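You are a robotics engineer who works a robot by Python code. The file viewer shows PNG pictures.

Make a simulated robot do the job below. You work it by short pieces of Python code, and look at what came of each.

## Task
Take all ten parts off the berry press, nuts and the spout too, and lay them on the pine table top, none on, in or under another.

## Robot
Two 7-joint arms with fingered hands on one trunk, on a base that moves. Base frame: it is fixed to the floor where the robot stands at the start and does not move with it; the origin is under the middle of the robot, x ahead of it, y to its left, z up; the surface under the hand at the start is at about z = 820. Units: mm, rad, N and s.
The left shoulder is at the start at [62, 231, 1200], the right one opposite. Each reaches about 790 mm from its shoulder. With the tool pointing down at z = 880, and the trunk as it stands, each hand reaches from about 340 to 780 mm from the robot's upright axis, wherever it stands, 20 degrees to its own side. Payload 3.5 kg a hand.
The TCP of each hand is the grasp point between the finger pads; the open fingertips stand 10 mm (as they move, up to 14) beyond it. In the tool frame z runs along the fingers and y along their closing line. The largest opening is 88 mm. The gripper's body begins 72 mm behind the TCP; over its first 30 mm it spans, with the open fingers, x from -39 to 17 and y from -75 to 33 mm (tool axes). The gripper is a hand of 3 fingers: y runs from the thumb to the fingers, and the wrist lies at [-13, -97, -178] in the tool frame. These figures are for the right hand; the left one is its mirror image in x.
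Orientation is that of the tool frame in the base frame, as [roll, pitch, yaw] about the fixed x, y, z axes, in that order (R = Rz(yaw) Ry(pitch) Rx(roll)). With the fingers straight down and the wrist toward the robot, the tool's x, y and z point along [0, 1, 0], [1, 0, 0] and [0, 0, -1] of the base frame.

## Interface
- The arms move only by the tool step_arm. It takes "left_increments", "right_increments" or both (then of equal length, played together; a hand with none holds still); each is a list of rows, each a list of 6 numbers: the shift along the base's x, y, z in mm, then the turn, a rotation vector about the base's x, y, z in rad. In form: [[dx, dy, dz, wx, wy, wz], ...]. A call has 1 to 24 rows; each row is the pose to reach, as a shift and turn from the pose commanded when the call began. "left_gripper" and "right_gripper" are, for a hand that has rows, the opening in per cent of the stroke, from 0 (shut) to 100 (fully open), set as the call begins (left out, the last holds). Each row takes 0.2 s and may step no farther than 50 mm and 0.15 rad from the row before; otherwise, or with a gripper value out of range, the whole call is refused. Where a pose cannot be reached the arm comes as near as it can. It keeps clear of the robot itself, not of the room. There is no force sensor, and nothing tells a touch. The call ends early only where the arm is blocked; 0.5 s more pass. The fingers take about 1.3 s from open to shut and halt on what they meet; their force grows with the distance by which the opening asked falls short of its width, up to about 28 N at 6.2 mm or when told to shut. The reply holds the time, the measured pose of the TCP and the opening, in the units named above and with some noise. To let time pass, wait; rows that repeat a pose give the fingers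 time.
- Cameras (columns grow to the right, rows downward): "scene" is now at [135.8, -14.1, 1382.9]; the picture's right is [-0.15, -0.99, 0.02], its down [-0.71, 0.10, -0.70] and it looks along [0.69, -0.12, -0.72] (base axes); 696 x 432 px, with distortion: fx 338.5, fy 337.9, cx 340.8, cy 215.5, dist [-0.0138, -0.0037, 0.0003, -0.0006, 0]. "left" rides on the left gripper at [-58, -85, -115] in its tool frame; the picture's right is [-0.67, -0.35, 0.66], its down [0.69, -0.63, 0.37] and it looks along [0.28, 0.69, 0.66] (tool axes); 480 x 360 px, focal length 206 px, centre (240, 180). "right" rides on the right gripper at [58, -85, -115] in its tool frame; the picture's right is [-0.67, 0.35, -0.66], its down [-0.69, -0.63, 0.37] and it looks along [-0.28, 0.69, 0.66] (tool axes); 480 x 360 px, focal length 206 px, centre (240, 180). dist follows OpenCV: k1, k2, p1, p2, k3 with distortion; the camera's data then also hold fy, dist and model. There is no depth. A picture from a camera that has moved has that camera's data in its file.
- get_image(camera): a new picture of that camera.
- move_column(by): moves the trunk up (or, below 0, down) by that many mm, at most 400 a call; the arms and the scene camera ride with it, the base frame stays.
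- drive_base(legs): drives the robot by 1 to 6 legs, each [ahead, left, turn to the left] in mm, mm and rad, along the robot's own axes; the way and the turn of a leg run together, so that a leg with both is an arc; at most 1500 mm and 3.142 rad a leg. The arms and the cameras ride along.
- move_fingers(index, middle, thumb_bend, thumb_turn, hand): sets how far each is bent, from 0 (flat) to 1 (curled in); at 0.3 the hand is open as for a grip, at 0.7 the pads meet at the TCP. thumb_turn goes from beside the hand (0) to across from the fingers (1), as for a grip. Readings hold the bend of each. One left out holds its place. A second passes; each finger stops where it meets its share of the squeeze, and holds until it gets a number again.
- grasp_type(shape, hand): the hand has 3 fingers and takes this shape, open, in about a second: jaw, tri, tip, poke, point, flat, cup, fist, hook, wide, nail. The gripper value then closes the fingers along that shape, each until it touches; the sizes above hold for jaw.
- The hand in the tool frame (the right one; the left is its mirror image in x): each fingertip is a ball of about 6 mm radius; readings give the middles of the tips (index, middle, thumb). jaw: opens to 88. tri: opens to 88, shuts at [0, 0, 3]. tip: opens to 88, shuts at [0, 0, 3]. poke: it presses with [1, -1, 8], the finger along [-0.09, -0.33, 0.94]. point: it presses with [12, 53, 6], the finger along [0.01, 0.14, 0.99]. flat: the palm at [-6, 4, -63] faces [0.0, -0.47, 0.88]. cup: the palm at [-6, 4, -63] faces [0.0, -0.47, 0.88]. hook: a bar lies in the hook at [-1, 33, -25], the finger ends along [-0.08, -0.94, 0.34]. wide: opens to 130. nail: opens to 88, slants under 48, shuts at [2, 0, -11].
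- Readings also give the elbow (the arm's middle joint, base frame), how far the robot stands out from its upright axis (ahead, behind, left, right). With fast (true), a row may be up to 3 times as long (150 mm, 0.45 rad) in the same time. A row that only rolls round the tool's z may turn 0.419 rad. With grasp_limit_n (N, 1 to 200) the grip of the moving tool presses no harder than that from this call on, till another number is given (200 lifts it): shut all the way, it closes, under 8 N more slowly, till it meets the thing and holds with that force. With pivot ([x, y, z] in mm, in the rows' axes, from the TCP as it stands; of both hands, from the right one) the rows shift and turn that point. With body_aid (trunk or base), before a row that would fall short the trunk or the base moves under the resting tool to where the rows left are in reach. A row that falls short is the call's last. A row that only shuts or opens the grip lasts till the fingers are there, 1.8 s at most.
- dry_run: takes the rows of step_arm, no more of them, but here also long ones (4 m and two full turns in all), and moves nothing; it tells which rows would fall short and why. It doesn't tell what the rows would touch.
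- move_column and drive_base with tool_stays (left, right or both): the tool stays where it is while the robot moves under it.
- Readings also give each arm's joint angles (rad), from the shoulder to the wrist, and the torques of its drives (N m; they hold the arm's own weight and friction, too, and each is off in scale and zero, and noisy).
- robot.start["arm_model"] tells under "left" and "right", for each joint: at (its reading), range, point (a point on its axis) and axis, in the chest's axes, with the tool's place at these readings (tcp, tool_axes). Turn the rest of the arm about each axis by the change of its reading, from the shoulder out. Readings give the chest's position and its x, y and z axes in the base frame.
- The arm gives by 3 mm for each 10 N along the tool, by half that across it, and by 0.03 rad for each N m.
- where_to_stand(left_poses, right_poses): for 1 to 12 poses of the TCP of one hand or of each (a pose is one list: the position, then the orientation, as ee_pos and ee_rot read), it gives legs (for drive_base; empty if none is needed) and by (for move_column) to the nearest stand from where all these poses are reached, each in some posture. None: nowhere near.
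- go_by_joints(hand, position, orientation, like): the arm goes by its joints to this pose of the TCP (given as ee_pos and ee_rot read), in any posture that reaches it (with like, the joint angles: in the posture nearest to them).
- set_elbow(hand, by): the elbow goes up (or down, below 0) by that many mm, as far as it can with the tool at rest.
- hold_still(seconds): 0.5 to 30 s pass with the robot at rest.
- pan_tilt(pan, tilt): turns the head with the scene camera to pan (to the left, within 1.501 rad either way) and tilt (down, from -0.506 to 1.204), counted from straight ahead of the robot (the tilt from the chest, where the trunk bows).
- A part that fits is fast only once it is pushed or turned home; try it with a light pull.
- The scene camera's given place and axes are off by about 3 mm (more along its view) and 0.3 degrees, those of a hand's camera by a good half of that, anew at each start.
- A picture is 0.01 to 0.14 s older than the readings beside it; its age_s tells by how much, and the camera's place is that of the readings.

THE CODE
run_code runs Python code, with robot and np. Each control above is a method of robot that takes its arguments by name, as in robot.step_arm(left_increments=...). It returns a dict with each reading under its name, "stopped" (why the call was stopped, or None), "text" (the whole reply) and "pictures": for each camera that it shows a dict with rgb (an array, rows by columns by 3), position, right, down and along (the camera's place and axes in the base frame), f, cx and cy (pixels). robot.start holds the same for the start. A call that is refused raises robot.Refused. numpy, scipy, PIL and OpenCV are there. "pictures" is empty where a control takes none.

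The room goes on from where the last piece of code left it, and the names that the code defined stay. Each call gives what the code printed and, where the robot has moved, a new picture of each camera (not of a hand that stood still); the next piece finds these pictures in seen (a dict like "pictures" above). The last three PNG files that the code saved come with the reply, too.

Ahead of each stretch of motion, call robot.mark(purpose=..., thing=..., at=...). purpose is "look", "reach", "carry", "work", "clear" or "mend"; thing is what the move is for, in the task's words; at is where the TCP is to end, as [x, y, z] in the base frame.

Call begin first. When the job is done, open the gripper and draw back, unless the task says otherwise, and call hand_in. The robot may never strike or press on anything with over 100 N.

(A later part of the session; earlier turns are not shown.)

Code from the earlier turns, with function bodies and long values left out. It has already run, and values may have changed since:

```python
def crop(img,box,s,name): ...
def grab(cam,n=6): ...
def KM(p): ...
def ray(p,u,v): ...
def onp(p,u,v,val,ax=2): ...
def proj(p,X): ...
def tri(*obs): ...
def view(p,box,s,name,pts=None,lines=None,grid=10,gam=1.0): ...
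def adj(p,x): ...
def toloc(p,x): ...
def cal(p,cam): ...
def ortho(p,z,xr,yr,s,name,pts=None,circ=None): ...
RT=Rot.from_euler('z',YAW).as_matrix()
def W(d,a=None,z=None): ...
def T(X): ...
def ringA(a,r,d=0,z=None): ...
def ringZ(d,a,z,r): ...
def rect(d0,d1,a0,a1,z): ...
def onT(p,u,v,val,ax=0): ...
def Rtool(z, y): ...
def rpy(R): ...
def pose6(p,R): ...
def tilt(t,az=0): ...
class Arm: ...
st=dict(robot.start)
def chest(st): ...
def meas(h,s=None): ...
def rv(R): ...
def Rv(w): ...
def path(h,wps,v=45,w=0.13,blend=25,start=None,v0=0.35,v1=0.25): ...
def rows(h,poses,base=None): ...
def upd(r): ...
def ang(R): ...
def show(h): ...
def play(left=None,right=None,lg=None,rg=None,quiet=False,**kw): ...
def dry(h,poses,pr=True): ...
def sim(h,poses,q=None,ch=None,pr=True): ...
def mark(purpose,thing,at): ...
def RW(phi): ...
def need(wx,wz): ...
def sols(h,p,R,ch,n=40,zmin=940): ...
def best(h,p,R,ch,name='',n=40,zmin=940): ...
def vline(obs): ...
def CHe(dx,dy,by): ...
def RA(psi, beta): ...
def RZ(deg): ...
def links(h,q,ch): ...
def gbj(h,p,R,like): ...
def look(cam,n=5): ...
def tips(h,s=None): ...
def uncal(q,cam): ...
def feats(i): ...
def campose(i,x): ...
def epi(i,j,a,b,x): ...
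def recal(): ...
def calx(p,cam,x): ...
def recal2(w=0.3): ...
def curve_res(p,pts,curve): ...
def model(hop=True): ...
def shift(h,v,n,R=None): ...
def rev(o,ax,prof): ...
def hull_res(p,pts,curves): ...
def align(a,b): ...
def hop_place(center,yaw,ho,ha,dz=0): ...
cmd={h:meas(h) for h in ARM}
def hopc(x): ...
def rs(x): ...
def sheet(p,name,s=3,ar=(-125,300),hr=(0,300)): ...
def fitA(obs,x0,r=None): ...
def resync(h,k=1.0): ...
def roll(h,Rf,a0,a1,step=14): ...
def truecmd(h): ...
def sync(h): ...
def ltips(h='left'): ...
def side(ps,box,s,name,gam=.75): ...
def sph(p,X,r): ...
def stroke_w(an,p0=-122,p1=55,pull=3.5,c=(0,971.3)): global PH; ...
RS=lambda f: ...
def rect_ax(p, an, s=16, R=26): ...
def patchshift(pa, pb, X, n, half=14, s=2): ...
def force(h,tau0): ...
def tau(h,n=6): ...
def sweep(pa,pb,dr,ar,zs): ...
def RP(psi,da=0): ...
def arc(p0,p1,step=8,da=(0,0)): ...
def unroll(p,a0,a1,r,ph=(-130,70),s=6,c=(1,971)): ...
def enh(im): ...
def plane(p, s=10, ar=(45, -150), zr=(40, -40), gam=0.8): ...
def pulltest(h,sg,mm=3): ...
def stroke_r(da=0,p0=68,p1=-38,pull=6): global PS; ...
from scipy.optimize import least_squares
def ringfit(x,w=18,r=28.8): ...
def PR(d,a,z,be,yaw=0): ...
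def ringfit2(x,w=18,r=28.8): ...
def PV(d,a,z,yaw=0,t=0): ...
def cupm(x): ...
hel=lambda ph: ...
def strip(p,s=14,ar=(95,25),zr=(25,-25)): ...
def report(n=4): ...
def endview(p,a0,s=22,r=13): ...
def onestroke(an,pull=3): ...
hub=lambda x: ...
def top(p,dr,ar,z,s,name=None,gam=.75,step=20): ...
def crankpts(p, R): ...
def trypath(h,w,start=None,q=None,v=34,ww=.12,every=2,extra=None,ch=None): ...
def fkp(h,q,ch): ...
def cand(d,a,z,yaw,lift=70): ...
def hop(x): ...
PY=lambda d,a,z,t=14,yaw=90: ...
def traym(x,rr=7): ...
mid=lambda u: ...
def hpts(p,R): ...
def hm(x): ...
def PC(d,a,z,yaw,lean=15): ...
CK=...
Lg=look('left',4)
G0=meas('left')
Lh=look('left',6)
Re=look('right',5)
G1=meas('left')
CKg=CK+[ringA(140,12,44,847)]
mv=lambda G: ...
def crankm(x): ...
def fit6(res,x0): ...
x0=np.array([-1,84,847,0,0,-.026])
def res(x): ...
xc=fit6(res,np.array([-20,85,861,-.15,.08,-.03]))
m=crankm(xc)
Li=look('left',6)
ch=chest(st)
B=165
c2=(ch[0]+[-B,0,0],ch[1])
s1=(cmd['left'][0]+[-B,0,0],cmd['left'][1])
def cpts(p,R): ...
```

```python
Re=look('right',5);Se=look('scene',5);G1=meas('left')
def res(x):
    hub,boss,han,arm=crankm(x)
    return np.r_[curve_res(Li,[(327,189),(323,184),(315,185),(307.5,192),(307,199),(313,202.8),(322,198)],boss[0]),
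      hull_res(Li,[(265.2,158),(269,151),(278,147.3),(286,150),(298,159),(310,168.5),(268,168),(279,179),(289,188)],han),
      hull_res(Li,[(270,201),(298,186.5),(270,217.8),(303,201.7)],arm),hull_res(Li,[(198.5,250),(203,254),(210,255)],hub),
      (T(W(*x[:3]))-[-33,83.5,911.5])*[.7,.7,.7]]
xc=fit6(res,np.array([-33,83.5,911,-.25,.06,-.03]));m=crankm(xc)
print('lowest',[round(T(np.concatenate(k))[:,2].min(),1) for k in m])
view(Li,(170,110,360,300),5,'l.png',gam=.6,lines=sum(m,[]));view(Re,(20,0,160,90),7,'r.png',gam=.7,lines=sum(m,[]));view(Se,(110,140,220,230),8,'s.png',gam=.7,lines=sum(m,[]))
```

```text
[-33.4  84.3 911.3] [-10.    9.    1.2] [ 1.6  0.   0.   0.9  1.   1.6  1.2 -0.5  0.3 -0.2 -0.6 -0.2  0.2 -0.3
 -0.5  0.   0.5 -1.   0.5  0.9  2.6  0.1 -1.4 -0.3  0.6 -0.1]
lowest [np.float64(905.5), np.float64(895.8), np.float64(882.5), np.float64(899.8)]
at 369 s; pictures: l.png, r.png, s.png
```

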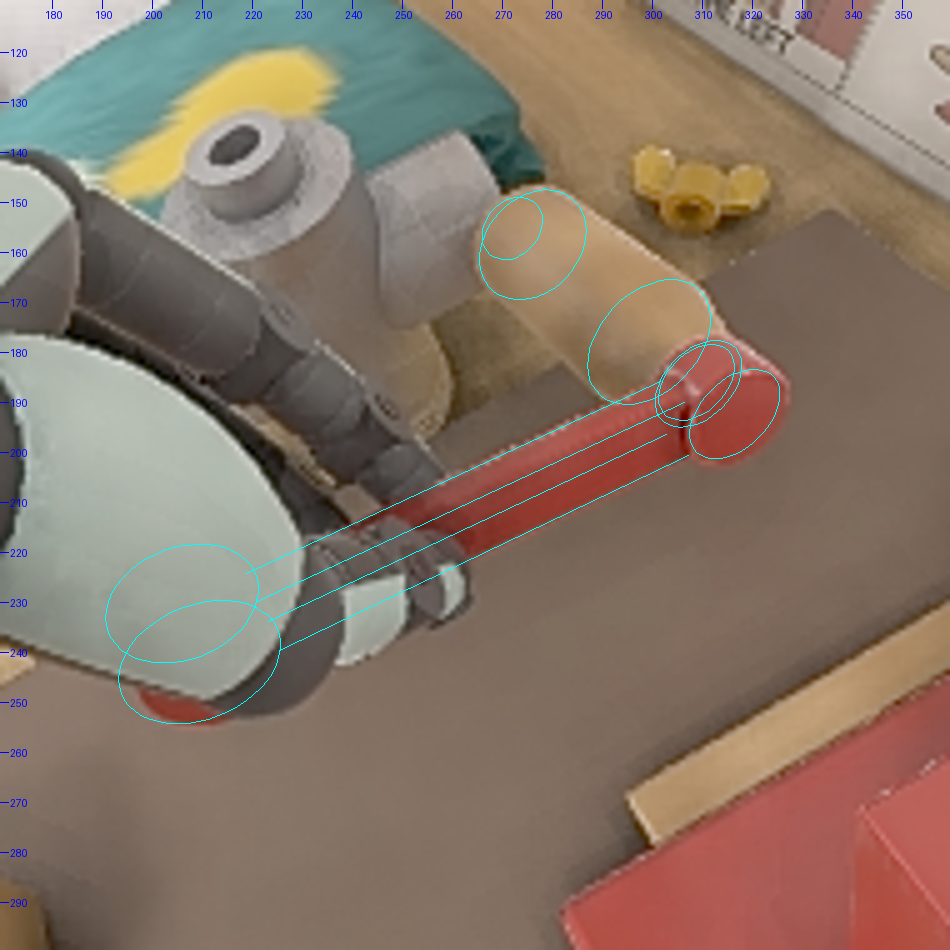

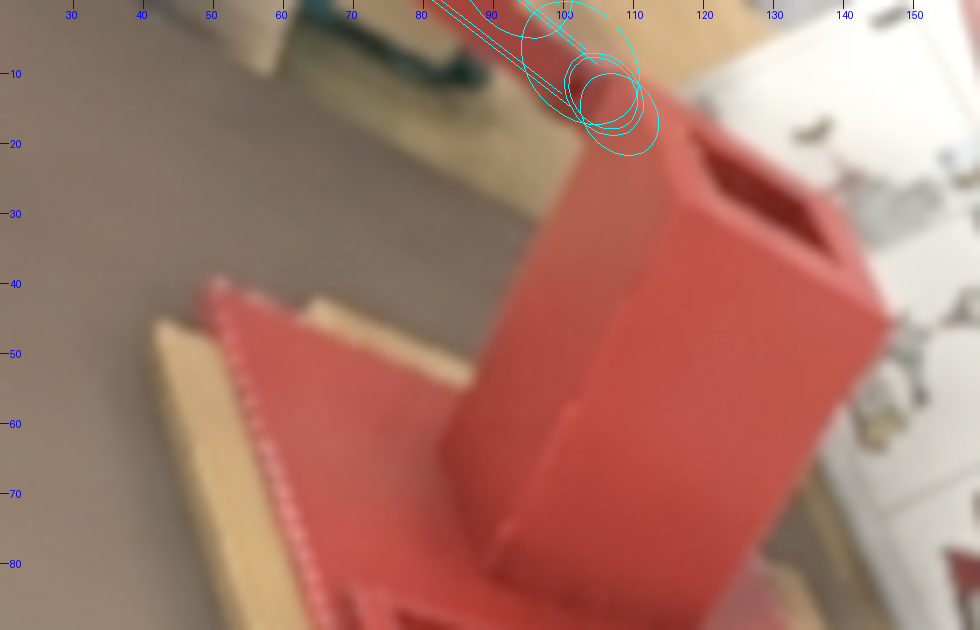

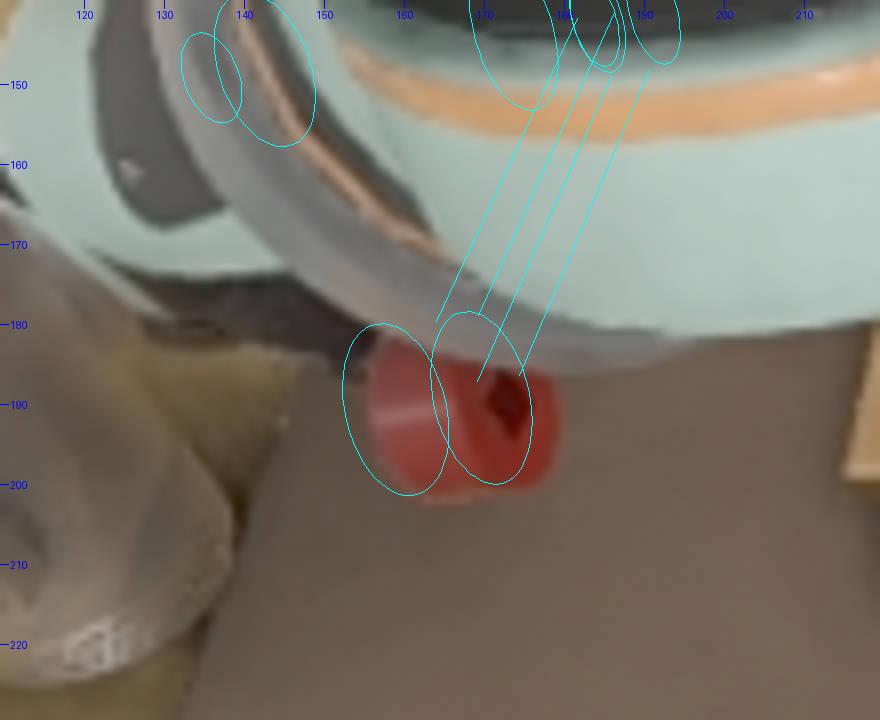

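```python
import inspect
print(cmd['left'], cmd['right'])
print(T(cmd['left'][0]), T(cmd['right'][0]))
print(st.keys() if isinstance(st,dict) else type(st))
print(xc, G1)
```

```text
(array([533.4,  33.5, 914. ]), array([[-0.9,  0.1,  0.4],
       [ 0.1,  1. , -0.1],
       [-0.4,  0. , -0.9]])) (array([ 495.6, -348.7,  985. ]), array([[-0.5,  0.8,  0.2],
       [ 0.9,  0.5,  0.1],
       [-0. ,  0.3, -1. ]]))
[-45.  84. 914.] [ -40. -300.  985.]
dict_keys(['stopped', 'text', 'time', 'left_ee_pos', 'left_ee_rot', 'left_grip_width', 'left_shape', 'left_bend', 'left_fingertips', 'left_joint angles', 'left_joint torques', 'left_elbow', 'right_ee_pos', 'right_ee_rot', 'right_grip_width', 'right_shape', 'right_bend', 'right_fingertips', 'right_joint angles', 'right_joint torques', 'right_elbow', 'trunk travel left (down, up)', 'robot x, y, heading', 'stands out', 'chest position', 'chest axes', 'head pan, tilt', 'pictures', 'arm_model', "right joints allow a turn about the tool's z of", 'taken', 'left hand out of reach, approached as far as the arm can', "left joints allow a turn about the tool's z of", 'stopped in row 6 (right hand)'])
[-33.4  84.3 911.3  -0.2   0.2   0. ] (array([533.2,  33.1, 913.6]), array([[-0.9,  0.1,  0.4],
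       [ 0.1,  1. , -0.1],
       [-0.4,  0. , -0.9]]))
at 369 s; pictures: none, as the robot has not moved
```

```python
ps_=look('scene');pl_=look('left')
view(ps_,(0,0,696,432),2,'s.png',grid=50,gam=.8)
view(pl_,(0,0,480,360),2.5,'l.png',grid=40,gam=.8)
top(ps_,(-300,120),(-20,460),820,2.4,'t.png')
print(st['left_joint angles'],st['left_grip_width'],st['robot x, y, heading'],st['stands out'],st['head pan, tilt'],st['trunk travel left (down, up)'])
print(cpts(*cmd['left']))
```

```text
[2.328, 0.845, -1.791, 2.105, -2.398, 2.18, -0.696] 2.4 [26.1, -92.5, 0.002] [519.0, 253.0, 368.0, 589.0] [-0.154, 0.688] [-119.0, 336.0]
[[-88.0, 78.0, 883.0], [21.0, 153.0, 931.0]]
at 369 s; pictures: s.png, l.png, t.png
```

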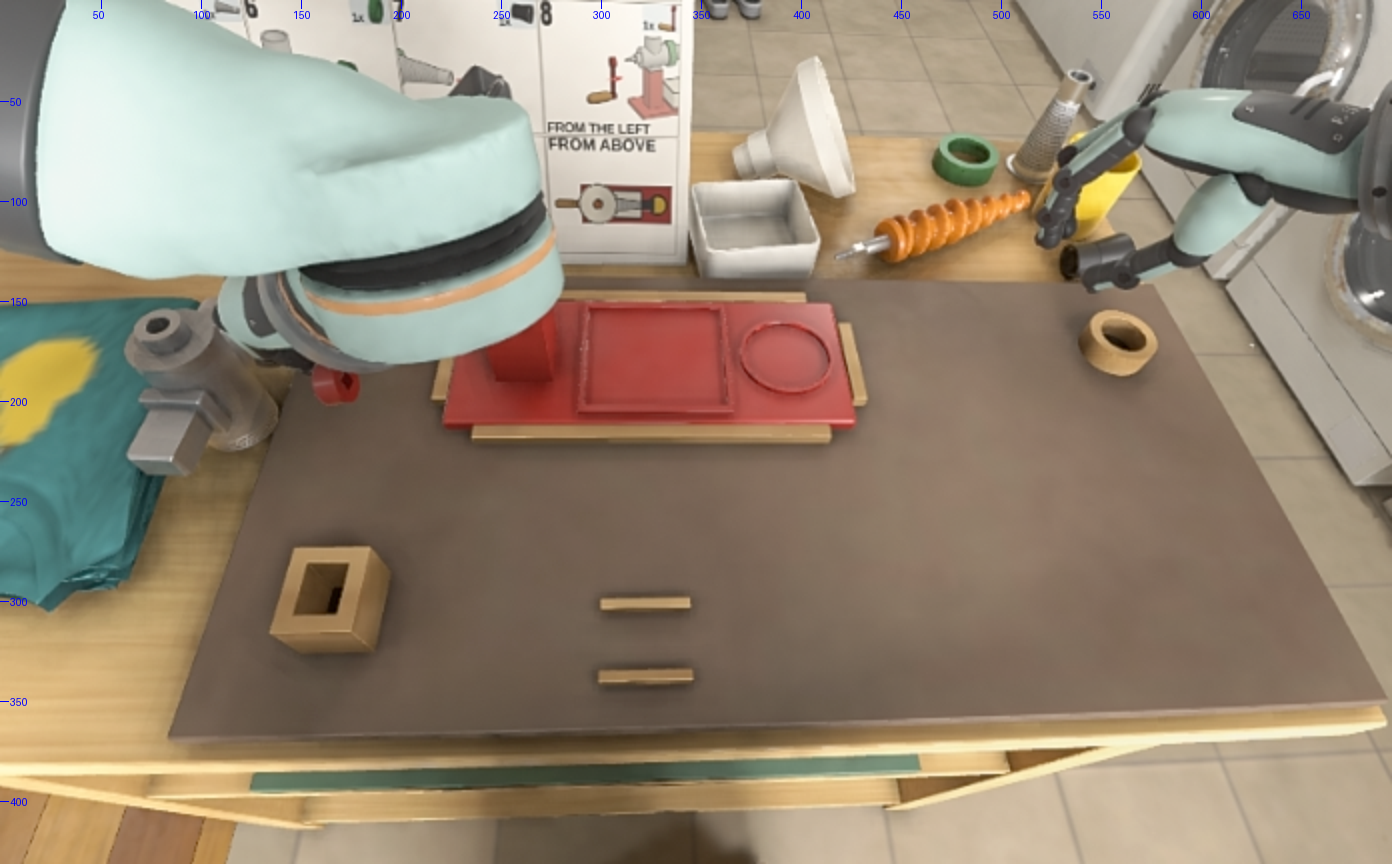

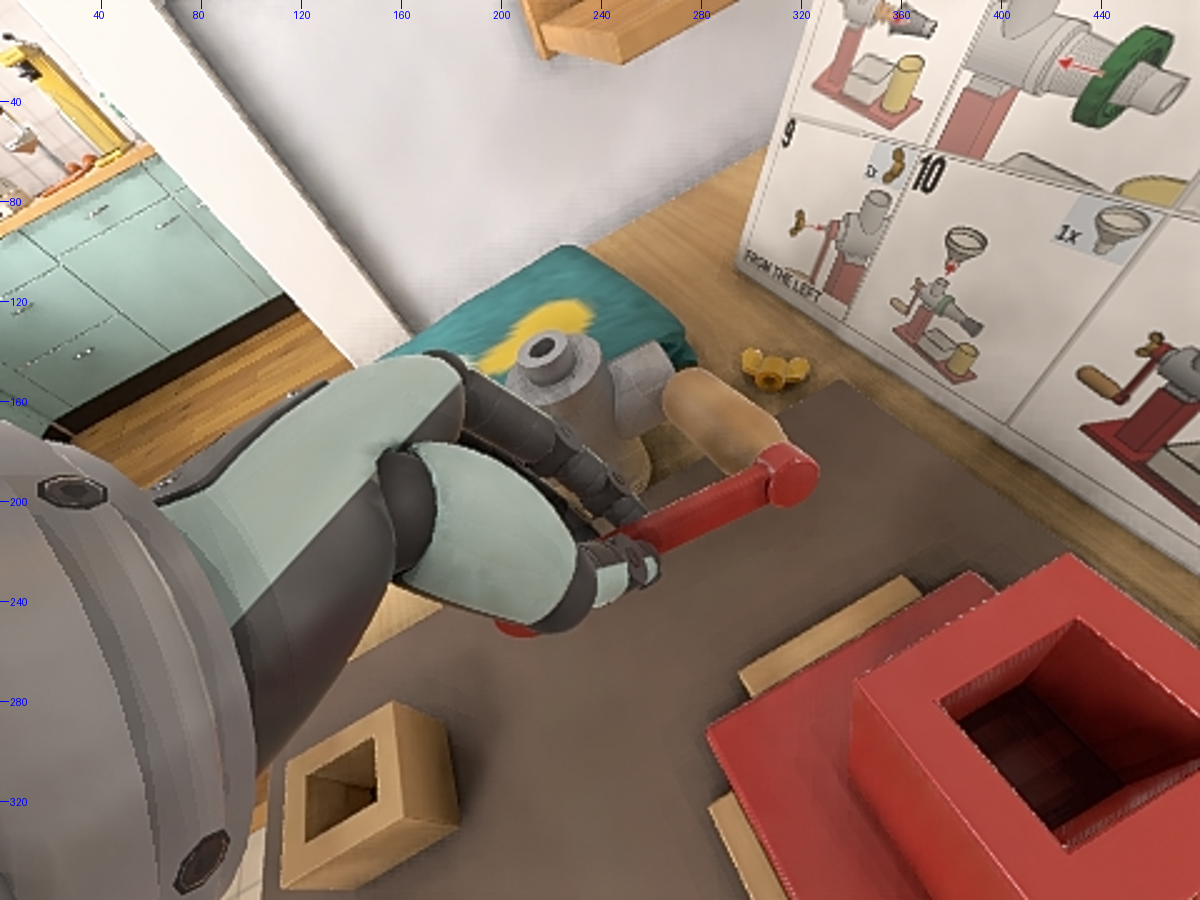

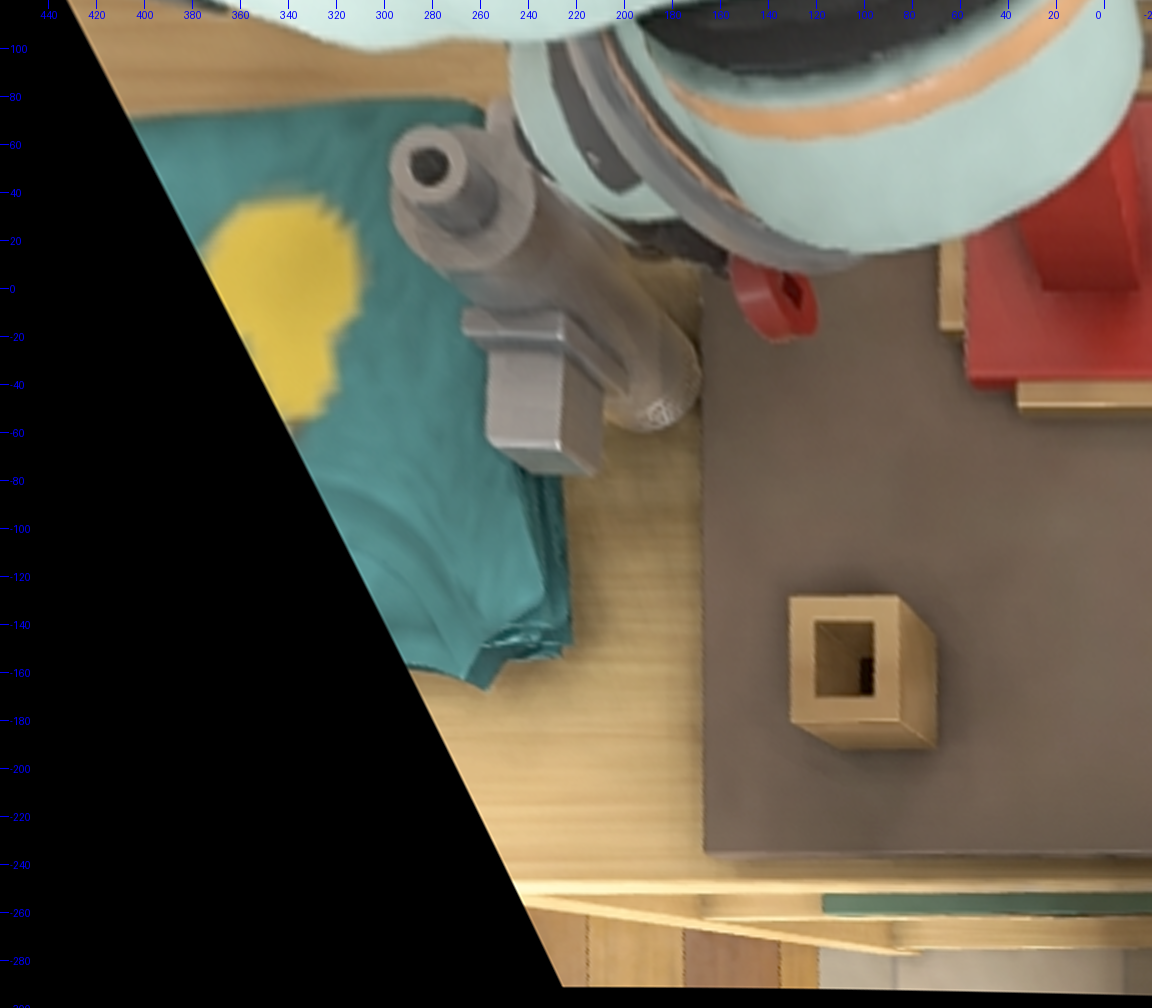

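```python
view(pl_,(170,120,350,270),6,'l.png',lines=sum(crankm(xc),[]),gam=.8)
ch=chest(st);ch2=(ch[0]+np.array([-165,0,0]),ch[1])
p0,R0=PC(-45,84,924,88.5,33)
print('raise');o=trypath('left',[(p0,R0)],extra=cpts,every=1)
q=o[1][-1][0]
s0=(p0+np.array([-165,0,0]),R0);print(T(s0[0]),cpts(*s0))
w=[PC(-215,150,924,55,33),PC(-210,235,900,8,33),PC(-207,247,872,0,33),PC(-207,247,850,0,33)]
o=trypath('left',w,start=s0,q=q,ch=ch2,extra=cpts,every=1,v=25,ww=.1)
```

```text
raise
[-45.  84. 917.] [2.36, 0.84, -1.83, 2.12, -2.39, 2.12, -0.62] 0.0 0.0 [-194.  242. 1197.] wr [-140.  -10. 1070.] cam [ -48.   -1. 1046.] [[-88.0, 78.0, 889.0], [22.0, 153.0, 932.0]]
[-45.  84. 922.] [2.4, 0.83, -1.87, 2.16, -2.4, 2.1, -0.53] 0.0 0.0 [-197.  238. 1204.] wr [-149.  -10. 1068.] cam [ -56.   -1. 1050.] [[-88.0, 78.0, 896.0], [22.0, 153.0, 935.0]]
[-45.  84. 924.] [2.42, 0.82, -1.89, 2.18, -2.41, 2.08, -0.48] 0.0 0.0 [-200.  235. 1209.] wr [-155.  -10. 1066.] cam [ -61.   -1. 1052.] [[-88.0, 78.0, 901.0], [22.0, 153.0, 936.0]]
[-209.    65.6  924. ] [[-252.0, 60.0, 901.0], [-142.0, 135.0, 936.0]]
[-210.   73.  924.] [2.43, 0.87, -1.91, 2.22, -2.43, 2.03, -0.49] 0.0 0.0 [-370.  228. 1212.] wr [-324.  -15. 1066.] cam [-230.  -10. 1052.] [[-253.0, 65.0, 901.0], [-140.0, 139.0, 936.0]]
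[-210.   86.  924.] [2.44, 0.95, -1.94, 2.29, -2.47, 1.96, -0.52] 0.0 0.0 [-382.  250. 1213.] wr [-332.    8. 1066.] cam [-238.    4. 1052.] [[-253.0, 73.0, 901.0], [-136.0, 147.0, 936.0]]
[-211.  100.  924.] [2.44, 1.05, -1.97, 2.36, -2.54, 1.88, -0.58] 0.0 0.0 [-397.  277. 1211.] wr [-341.   35. 1066.] cam [-247.   22. 1052.] [[-254.0, 81.0, 901.0], [-132.0, 155.0, 936.0]]
[-212.  114.  924.] [2.43, 1.16, -1.99, 2.41, -2.6, 1.8, -0.65] 0.0 0.0 [-415.  305. 1204.] wr [-348.   62. 1066.] cam [-256.   40. 1052.] [[-254.0, 90.0, 901.0], [-130.0, 163.0, 936.0]]
[-213.  129.  924.] [2.4, 1.29, -1.99, 2.45, -2.66, 1.72, -0.75] 0.0 0.0 [-437.  335. 1192.] wr [-353.   90. 1066.] cam [-264.   59. 1052.] [[-254.0, 99.0, 901.0], [-128.0, 170.0, 936.0]]
[-214.  143.  924.] [2.35, 1.42, -1.97, 2.48, -2.69, 1.62, -0.87] 0.0 0.0 [-463.  363. 1176.] wr [-357.  119. 1066.] cam [-272.   79. 1052.] [[-253.0, 108.0, 901.0], [-126.0, 177.0, 936.0]]
[-215.  155.  922.] [2.27, 1.54, -1.92, 2.49, -2.7, 1.49, -0.98] 0.0 0.0 [-488.  384. 1158.] wr [-359.  145. 1065.] cam [-278.   97. 1050.] [[-251.0, 115.0, 899.0], [-124.0, 188.0, 934.0]]
[-214.  166.  920.] [2.2, 1.64, -1.87, 2.48, -2.67, 1.35, -1.09] 0.0 0.0 [-512.  399. 1145.] wr [-359.  170. 1062.] cam [-283.  114. 1048.] [[-248.0, 121.0, 896.0], [-122.0, 201.0, 931.0]]
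[-213.  176.  917.] [2.14, 1.72, -1.84, 2.45, -2.61, 1.18, -1.19] 0.0 0.0 [-534.  409. 1135.] wr [-357.  195. 1059.] cam [-287.  132. 1045.] [[-245.0, 127.0, 893.0], [-121.0, 214.0, 928.0]]
[-213.  187.  914.] [2.09, 1.79, -1.82, 2.42, -2.52, 1.01, -1.31] 0.0 0.0 [-552.  414. 1129.] wr [-354.  219. 1056.] cam [-291.  149. 1042.] [[-241.0, 133.0, 890.0], [-121.0, 226.0, 925.0]]
[-212.  197.  911.] [2.05, 1.83, -1.82, 2.37, -2.4, 0.85, -1.46] 0.0 0.0 [-567.  418. 1124.] wr [-349.  244. 1053.] cam [-293.  168. 1039.] [[-238.0, 140.0, 888.0], [-122.0, 238.0, 923.0]]
[-212.  207.  908.] [2.03, 1.87, -1.82, 2.3, -2.22, 0.71, -1.65] 0.0 0.0 [-576.  419. 1122.] wr [-343.  267. 1050.] cam [-295.  186. 1036.] [[-233.0, 148.0, 885.0], [-124.0, 250.0, 920.0]]
[-211.  218.  905.] [2.01, 1.89, -1.83, 2.24, -1.99, 0.6, -1.92] 0.0 0.0 [-582.  420. 1120.] wr [-336.  291. 1047.] cam [-296.  205. 1033.] [[-229.0, 156.0, 882.0], [-126.0, 261.0, 917.0]]
[-210.  228.  902.] [1.99, 1.89, -1.83, 2.16, -1.69, 0.53, -2.27] 0.0 0.0 [-583.  421. 1119.] wr [-328.  313. 1044.] cam [-296.  224. 1030.] [[-225.0, 165.0, 879.0], [-129.0, 272.0, 914.0]]
[-209.  238.  893.] [1.94, 1.87, -1.83, 2.07, -1.37, 0.5, -2.65] 0.0 0.0 [-578.  421. 1118.] wr [-317.  334. 1035.] cam [-295.  242. 1021.] [[-220.0, 173.0, 870.0], [-133.0, 281.0, 905.0]]
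[-208.  244.  875.] [1.83, 1.84, -1.78, 2.0, -1.12, 0.48, -2.97] 0.0 0.0 [-569.  421. 1113.] wr [-308.  349. 1017.] cam [-293.  256. 1003.] [[-215.0, 178.0, 851.0], [-135.0, 288.0, 886.0]]
[-207.  247.  859.] [0.97, 1.79, -0.87, 1.96, -1.19, 0.57, -2.99] 0.0 0.0 [-570.  429. 1081.] wr [-304.  354. 1002.] cam [-292.  261.  987.] [[-214.0, 180.0, 836.0], [-136.0, 290.0, 871.0]]
[-207.  247.  850.] [0.91, 1.77, -0.83, 1.95, -1.21, 0.56, -2.98] 0.0 0.0 [-569.  430. 1074.] wr [-304.  354.  992.] cam [-292.  261.  978.] [[-214.0, 180.0, 827.0], [-136.0, 290.0, 862.0]]
at 369 s; pictures: l.png
```

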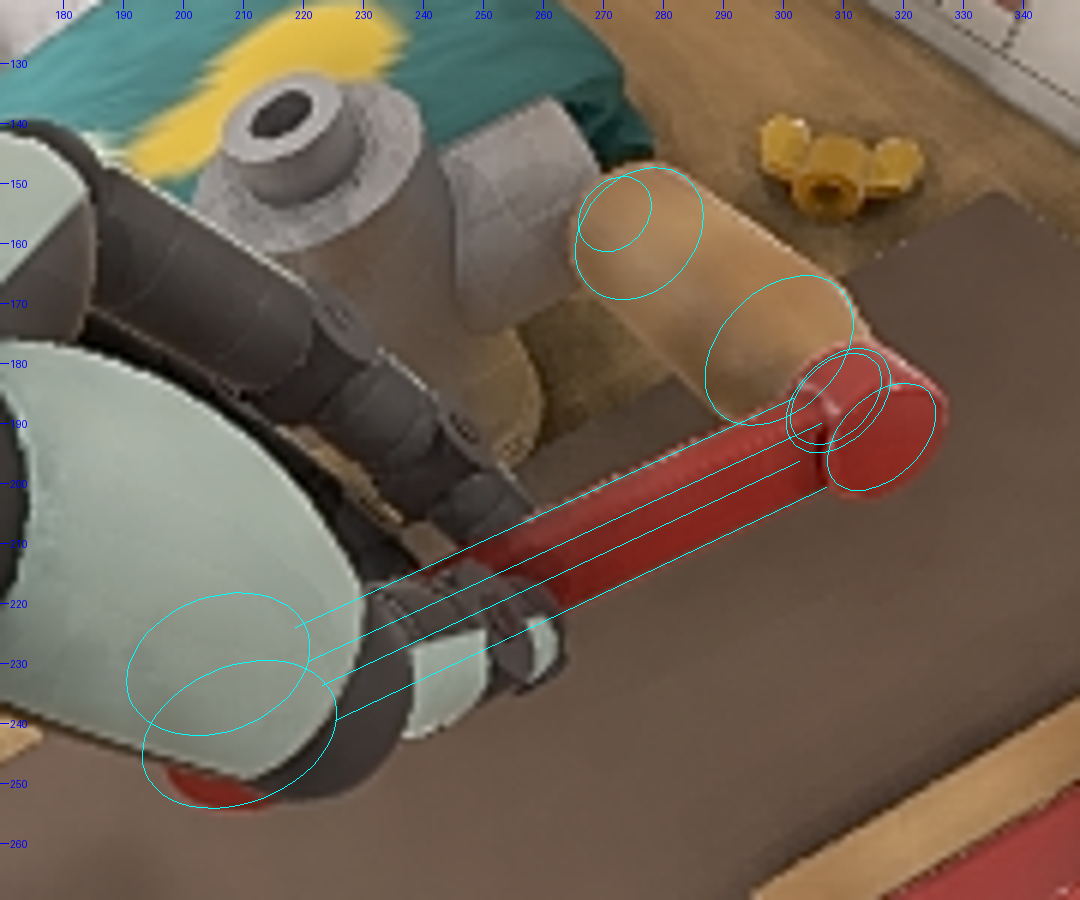

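```python
def ray_a(p,u,v,a):
    A=onT(p,(u,v),820) if False else None
    dv=np.array(p['along'])+np.array(p['right'])*(u-p['cx'])/p['f']+np.array(p['down'])*(v-p['cy'])/p['f']
    o=T(p['position']);dv=dv@RT;return o+dv*(a-o[1])/dv[1]
for uv in [(24,0),(165,132),(142,144),(0,10),(60,58)]:print(uv,ray_a(pl_,*uv,462).round())
print('base',T([26,-92.5,0]))
for sh,lean,yaw in [((-165,0),24,8),((-165,-50),24,8),((-165,-50),15,8),((-150,-80),24,8)]:
    print('---',sh,lean,yaw)
    S=np.array([*sh,0.]);ch2=(ch[0]+S,ch[1])
    p0,R0=PC(-45,84,926,88.5,24);q=sim('left',[(p0,R0)],pr=False)[-1][0]
    s0=(p0+S,R0)
    w=[PC(-210,140,926,55,lean),PC(-209,228,900,14,lean),PC(-209,240,872,yaw,lean),PC(-209,240,836,yaw,lean)]
    o=trypath('left',w,start=s0,q=q,ch=ch2,extra=cpts,every=3,v=25,ww=.1)
```

```text
(24, 0) [-170.  462. 1088.]
(165, 132) [-124.  462.  824.]
(142, 144) [-183.  462.  825.]
(0, 10) [-205.  462. 1090.]
(60, 58) [-188.  462. 1018.]
base [-535.2  -97.8    0. ]
--- (-165, 0) 24 8
[-209.   72.  926.] [2.39, 0.88, -1.84, 2.12, -2.34, 2.08, -0.71] 0.0 0.0 [-367.  233. 1205.] wr [-300.  -18. 1083.] cam [-209.  -13. 1055.] [[-252.0, 64.0, 895.0], [-142.0, 138.0, 943.0]]
[-210.  107.  926.] [2.4, 1.11, -1.9, 2.29, -2.45, 1.87, -0.85] 0.0 0.0 [-403.  293. 1203.] wr [-322.   45. 1083.] cam [-233.   25. 1055.] [[-251.0, 84.0, 895.0], [-129.0, 157.0, 943.0]]
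[-210.  143.  925.] [2.33, 1.4, -1.9, 2.39, -2.54, 1.62, -1.11] 0.0 0.0 [-456.  358. 1176.] wr [-335.  115. 1082.] cam [-256.   71. 1053.] [[-247.0, 105.0, 893.0], [-122.0, 174.0, 941.0]]
[-210.  179.  915.] [2.19, 1.65, -1.84, 2.38, -2.49, 1.26, -1.42] 0.0 0.0 [-516.  401. 1143.] wr [-338.  187. 1072.] cam [-274.  122. 1043.] [[-239.0, 127.0, 883.0], [-119.0, 217.0, 931.0]]
[-209.  214.  904.] [2.08, 1.81, -1.83, 2.27, -2.19, 0.86, -1.85] 0.0 0.0 [-561.  416. 1127.] wr [-329.  259. 1061.] cam [-287.  178. 1033.] [[-229.0, 155.0, 873.0], [-123.0, 257.0, 921.0]]
[-209.  239.  860.] [1.92, 1.82, -1.85, 2.13, -1.86, 0.55, -2.27] 0.0 0.0 [-563.  420. 1116.] wr [-317.  309. 1017.] cam [-292.  221.  988.] [[-221.0, 177.0, 828.0], [-131.0, 283.0, 876.0]]
[-209.  240.  836.] [1.83, 1.79, -1.84, 2.12, -1.94, 0.48, -2.19] 0.0 0.0 [-555.  420. 1110.] wr [-317.  310.  993.] cam [-292.  222.  965.] [[-221.0, 177.0, 805.0], [-131.0, 284.0, 853.0]]
--- (-165, -50) 24 8
[-204.   26.  926.] [2.39, 0.89, -1.85, 2.13, -2.34, 2.08, -0.71] 0.0 0.0 [-363.  188. 1205.] wr [-295.  -64. 1083.] cam [-204.  -59. 1055.] [[-247.0, 19.0, 895.0], [-137.0, 93.0, 943.0]]
[-207.   85.  926.] [2.39, 1.21, -1.93, 2.33, -2.49, 1.85, -0.9] 0.0 0.0 [-416.  268. 1197.] wr [-319.   22. 1083.] cam [-230.    3. 1055.] [[-249.0, 61.0, 895.0], [-127.0, 135.0, 943.0]]
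[-210.  143.  925.] [2.28, 1.59, -1.89, 2.4, -2.56, 1.56, -1.25] 0.0 0.0 [-496.  341. 1157.] wr [-335.  115. 1082.] cam [-255.   71. 1053.] [[-247.0, 104.0, 893.0], [-122.0, 174.0, 941.0]]
[-210.  179.  915.] [2.14, 1.81, -1.83, 2.35, -2.41, 1.15, -1.58] 0.0 0.0 [-555.  366. 1130.] wr [-338.  187. 1072.] cam [-274.  122. 1043.] [[-239.0, 127.0, 883.0], [-119.0, 217.0, 931.0]]
[-209.  214.  904.] [2.04, 1.92, -1.83, 2.19, -2.01, 0.78, -2.09] 0.0 0.0 [-587.  371. 1120.] wr [-329.  259. 1061.] cam [-287.  178. 1033.] [[-229.0, 155.0, 873.0], [-123.0, 257.0, 921.0]]
[-209.  239.  860.] [1.89, 1.89, -1.86, 2.03, -1.54, 0.53, -2.65] 0.0 0.0 [-580.  372. 1115.] wr [-317.  309. 1017.] cam [-292.  221.  988.] [[-221.0, 177.0, 828.0], [-131.0, 283.0, 876.0]]
[-209.  240.  836.] [1.8, 1.86, -1.84, 2.02, -1.56, 0.44, -2.62] 0.0 0.0 [-571.  373. 1111.] wr [-317.  310.  993.] cam [-292.  222.  965.] [[-221.0, 177.0, 805.0], [-131.0, 284.0, 853.0]]
--- (-165, -50) 15 8
[-204.   26.  926.] [2.39, 0.89, -1.85, 2.12, -2.34, 2.08, -0.73] 0.0 0.0 [-363.  186. 1205.] wr [-293.  -65. 1084.] cam [-203.  -60. 1054.] [[-247.0, 19.0, 894.0], [-137.0, 93.0, 943.0]]
[-207.   83.  926.] [2.4, 1.17, -1.92, 2.27, -2.42, 1.89, -0.99] 0.0 0.0 [-409.  258. 1200.] wr [-306.   14. 1089.] cam [-220.   -4. 1053.] [[-248.0, 61.0, 891.0], [-129.0, 135.0, 945.0]]
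[-210.  141.  925.] [2.33, 1.49, -1.9, 2.33, -2.47, 1.68, -1.38] 0.0 0.0 [-472.  324. 1170.] wr [-314.   97. 1093.] cam [-239.   57. 1051.] [[-246.0, 104.0, 886.0], [-125.0, 173.0, 946.0]]
[-210.  178.  915.] [2.19, 1.72, -1.84, 2.31, -2.41, 1.35, -1.7] 0.0 0.0 [-528.  357. 1140.] wr [-322.  165. 1083.] cam [-261.  105. 1041.] [[-239.0, 128.0, 876.0], [-121.0, 215.0, 936.0]]
[-209.  213.  904.] [2.09, 1.86, -1.82, 2.21, -2.15, 0.99, -2.11] 0.0 0.0 [-569.  369. 1125.] wr [-321.  233. 1073.] cam [-279.  159. 1030.] [[-229.0, 156.0, 865.0], [-125.0, 255.0, 926.0]]
[-209.  239.  860.] [1.94, 1.87, -1.85, 2.08, -1.88, 0.68, -2.47] 0.0 0.0 [-572.  371. 1117.] wr [-313.  283. 1028.] cam [-289.  201.  986.] [[-221.0, 179.0, 821.0], [-132.0, 282.0, 881.0]]
[-209.  240.  836.] [1.86, 1.84, -1.84, 2.07, -1.93, 0.6, -2.4] 0.0 0.0 [-564.  372. 1113.] wr [-313.  284. 1004.] cam [-290.  202.  962.] [[-221.0, 180.0, 797.0], [-132.0, 283.0, 857.0]]
--- (-150, -80) 24 8
[-187.    0.  926.] [2.39, 0.9, -1.85, 2.14, -2.35, 2.08, -0.71] 0.0 0.0 [-346.  161. 1205.] wr [-278.  -90. 1083.] cam [-187.  -85. 1055.] [[-230.0, -7.0, 895.0], [-120.0, 67.0, 943.0]]
[-198.   69.  926.] [2.4, 1.26, -1.94, 2.37, -2.5, 1.87, -0.91] 0.0 0.0 [-409.  251. 1195.] wr [-310.    6. 1083.] cam [-221.  -13. 1055.] [[-240.0, 47.0, 895.0], [-119.0, 120.0, 943.0]]
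[-209.  139.  925.] [2.26, 1.71, -1.88, 2.45, -2.57, 1.56, -1.31] 0.0 0.0 [-510.  327. 1146.] wr [-334.  109. 1082.] cam [-254.   66. 1054.] [[-247.0, 101.0, 894.0], [-122.0, 170.0, 942.0]]
[-210.  177.  915.] [2.12, 1.93, -1.82, 2.37, -2.37, 1.12, -1.66] 0.0 0.0 [-572.  342. 1122.] wr [-338.  184. 1072.] cam [-273.  120. 1044.] [[-240.0, 126.0, 884.0], [-119.0, 215.0, 932.0]]
[-209.  213.  904.] [2.03, 2.02, -1.83, 2.19, -1.91, 0.76, -2.24] 0.0 0.0 [-598.  343. 1116.] wr [-330.  257. 1062.] cam [-286.  177. 1033.] [[-229.0, 154.0, 873.0], [-123.0, 256.0, 921.0]]
[-209.  239.  860.] [1.9, 1.97, -1.89, 2.01, -1.38, 0.54, -2.87] 0.0 0.0 [-585.  345. 1114.] wr [-317.  308. 1017.] cam [-292.  221.  989.] [[-221.0, 177.0, 829.0], [-131.0, 283.0, 877.0]]
[-209.  240.  836.] [1.8, 1.94, -1.87, 1.99, -1.35, 0.45, -2.88] 0.0 0.0 [-576.  345. 1112.] wr [-317.  310.  993.] cam [-292.  222.  965.] [[-221.0, 177.0, 805.0], [-131.0, 284.0, 853.0]]
at 369 s; pictures: none, as the robot has not moved
```

```python
mark('carry','crank',W(-209,240,836))
play(left=path('left',[PC(-45,84,927,88.5,26)],v=12,w=.05))
b0=np.array(st['robot x, y, heading'])
r=upd(robot.drive_base(legs=[[-165,-30,0]]));print(r['stopped'],st['robot x, y, heading'],b0)
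for h in('left','right'):
    m=meas(h);print(h,T(m[0]).round(1),np.degrees(rv(m[1]@cmd[h][1].T)).round(2))
    cmd[h]=(m[0],cmd[h][1]);sync(h);print(T(cmd[h][0]).round(1))
print(st['left_grip_width'],st['left_joint angles'])
pl_=look('left');ps_=look('scene')
def crk(p,R):
    p1,R1_=G1;return [(L-p1)@R1_@R.T+p for L in sum(crankm(xc),[])]
view(pl_,(170,120,350,270),6,'l.png',lines=crk(*meas('left')),gam=.8)
top(ps_,(-300,120),(-20,460),820,2.4,'t.png')
```

```text
left T [-44.7  82.6 926.8] err [ 0.3 -1.4 -0.2] rot err [0.3 0.3 0. ] grip 2.5 q [2.36, 0.85, -1.78, 2.12, -2.4, 2.19, -0.69] elbow [-196.1  246.1 1199. ] t 369.8
None [-134.1, -123.6, 0.0] [ 26.1 -92.5   0. ]
left [-202.9   34.3  926.8] [0.4 0.3 0.1]
[-203.3   35.9  926.4]
right [-196.8 -349.5  983.2] [0.  0.2 0.3]
[-199.1 -347.9  983.7]
2.5 [2.358, 0.852, -1.785, 2.115, -2.396, 2.19, -0.695]
at 372 s; pictures: scene, right, left, l.png, t.png
```

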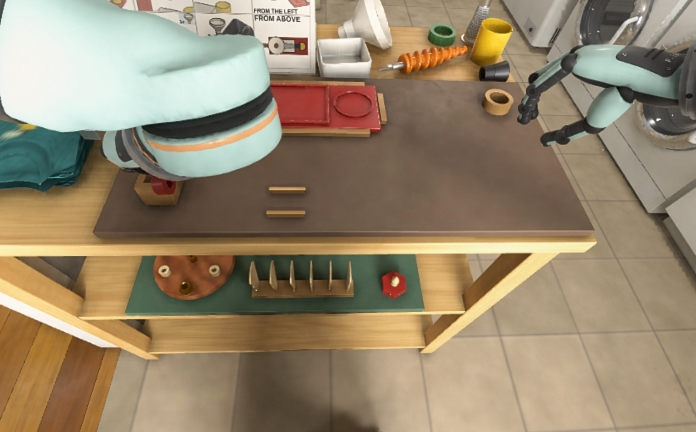

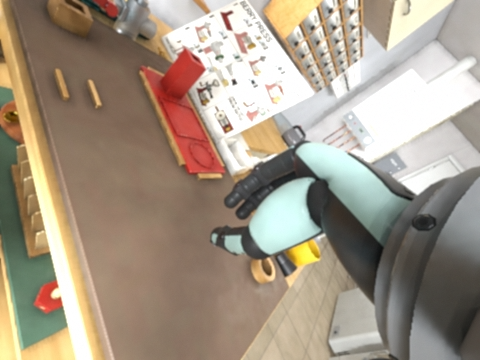

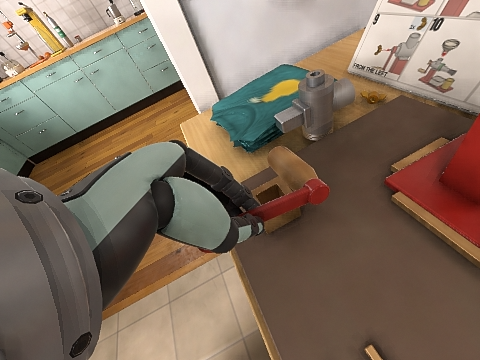

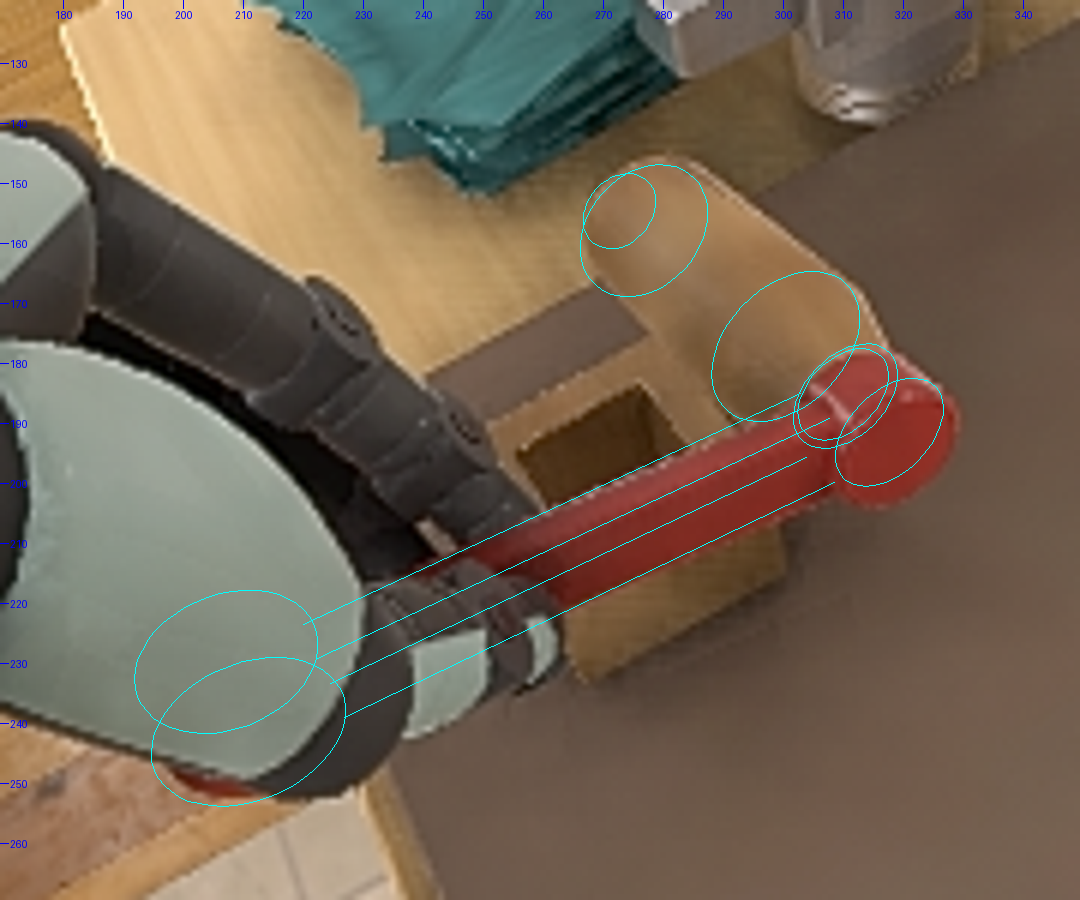

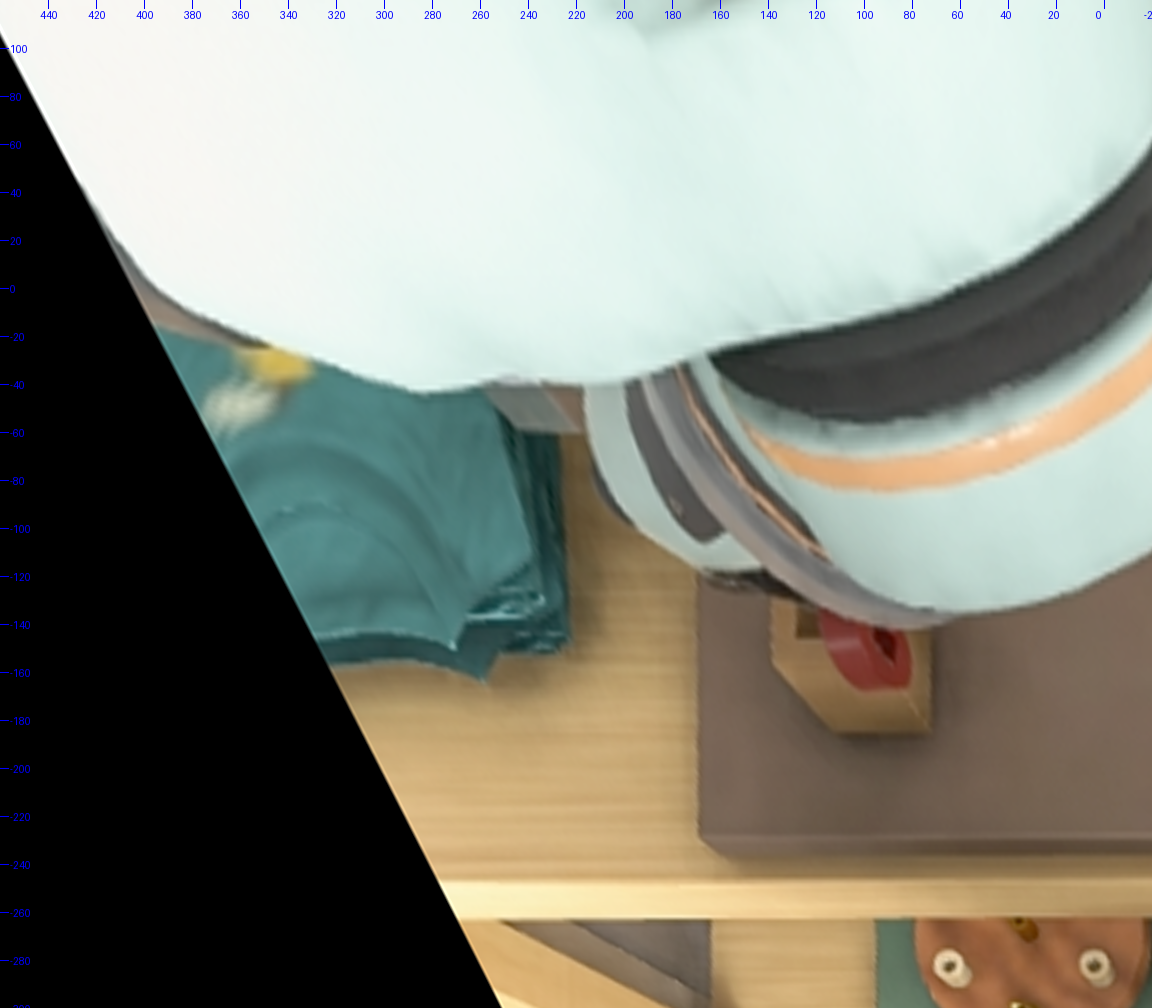

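```python
w=[PC(-208,140,927,55,26),PC(-210,228,903,14,25),PC(-210,241,878,6,24),PC(-210,241,863,6,24)]
ps,o=trypath('left',w,extra=cpts,every=3,v=25,ww=.1)
t=dry('left',ps)
if 'short' not in t or 'no row' in t.lower():
    print('ok')
print(t)
```

```text
[-204.   45.  926.] [2.38, 0.9, -1.83, 2.16, -2.39, 2.1, -0.68] 0.0 0.0 [-361.  209. 1202.] wr [-300.  -45. 1081.] cam [-209.  -40. 1055.] [[-247.0, 37.0, 897.0], [-136.0, 111.0, 942.0]]
[-206.   95.  927.] [2.4, 1.19, -1.92, 2.35, -2.51, 1.85, -0.85] 0.0 0.0 [-410.  283. 1198.] wr [-324.   35. 1081.] cam [-234.   14. 1056.] [[-248.0, 71.0, 897.0], [-125.0, 144.0, 942.0]]
[-208.  144.  926.] [2.29, 1.55, -1.89, 2.43, -2.58, 1.56, -1.17] 0.0 0.0 [-485.  355. 1160.] wr [-338.  121. 1080.] cam [-258.   76. 1054.] [[-245.0, 105.0, 896.0], [-120.0, 176.0, 941.0]]
[-209.  181.  916.] [2.15, 1.79, -1.83, 2.38, -2.43, 1.14, -1.52] 0.0 0.0 [-547.  384. 1132.] wr [-339.  195. 1071.] cam [-276.  128. 1045.] [[-238.0, 129.0, 886.0], [-118.0, 220.0, 932.0]]
[-210.  217.  906.] [2.05, 1.91, -1.83, 2.22, -2.02, 0.77, -2.06] 0.0 0.0 [-583.  390. 1121.] wr [-330.  267. 1062.] cam [-289.  185. 1035.] [[-229.0, 157.0, 876.0], [-125.0, 260.0, 922.0]]
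[-210.  241.  872.] [1.93, 1.9, -1.85, 2.07, -1.56, 0.57, -2.65] 0.0 0.0 [-578.  391. 1116.] wr [-315.  314. 1029.] cam [-294.  226. 1001.] [[-220.0, 178.0, 841.0], [-134.0, 284.0, 889.0]]
[-210.  241.  863.] [1.89, 1.89, -1.84, 2.07, -1.57, 0.54, -2.63] 0.0 0.0 [-575.  391. 1115.] wr [-315.  314. 1020.] cam [-294.  226.  992.] [[-220.0, 178.0, 832.0], [-134.0, 285.0, 880.0]]
17 every row is in reach
ok
every row is in reach
at 372 s; pictures: scene
```

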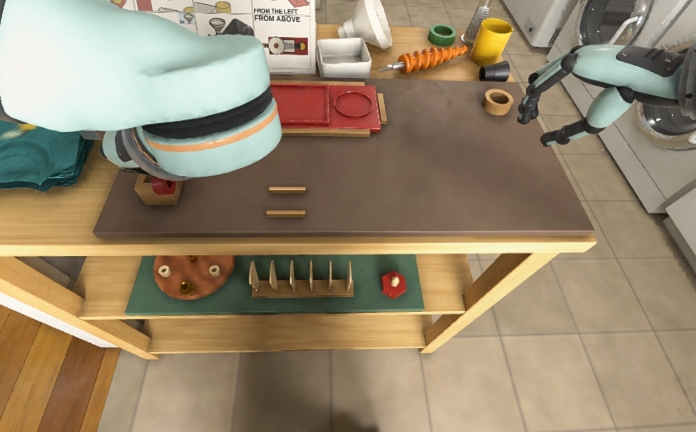

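```python
play(left=ps)
pl_=look('left');ps_=look('scene')
view(pl_,(130,90,390,290),4.5,'l.png',lines=crk(*meas('left')),gam=.8)
view(ps_,(0,90,240,290),5,'s.png',lines=crk(*meas('left')),gam=.8)
print(cpts(*meas('left')))
```

```text
left T [-211.3  240.3  862.5] err [-1.3 -0.7 -0.5] rot err [ 0.4 -0.2  0.2] grip 2.7 q [2.05, 1.9, -1.99, 2.08, -1.61, 0.54, -2.6] elbow [-578.8  393.4 1116.2] t 376.4
[[-222.0, 178.0, 831.0], [-135.0, 284.0, 879.0]]
at 376 s; pictures: scene, left, l.png, s.png
```

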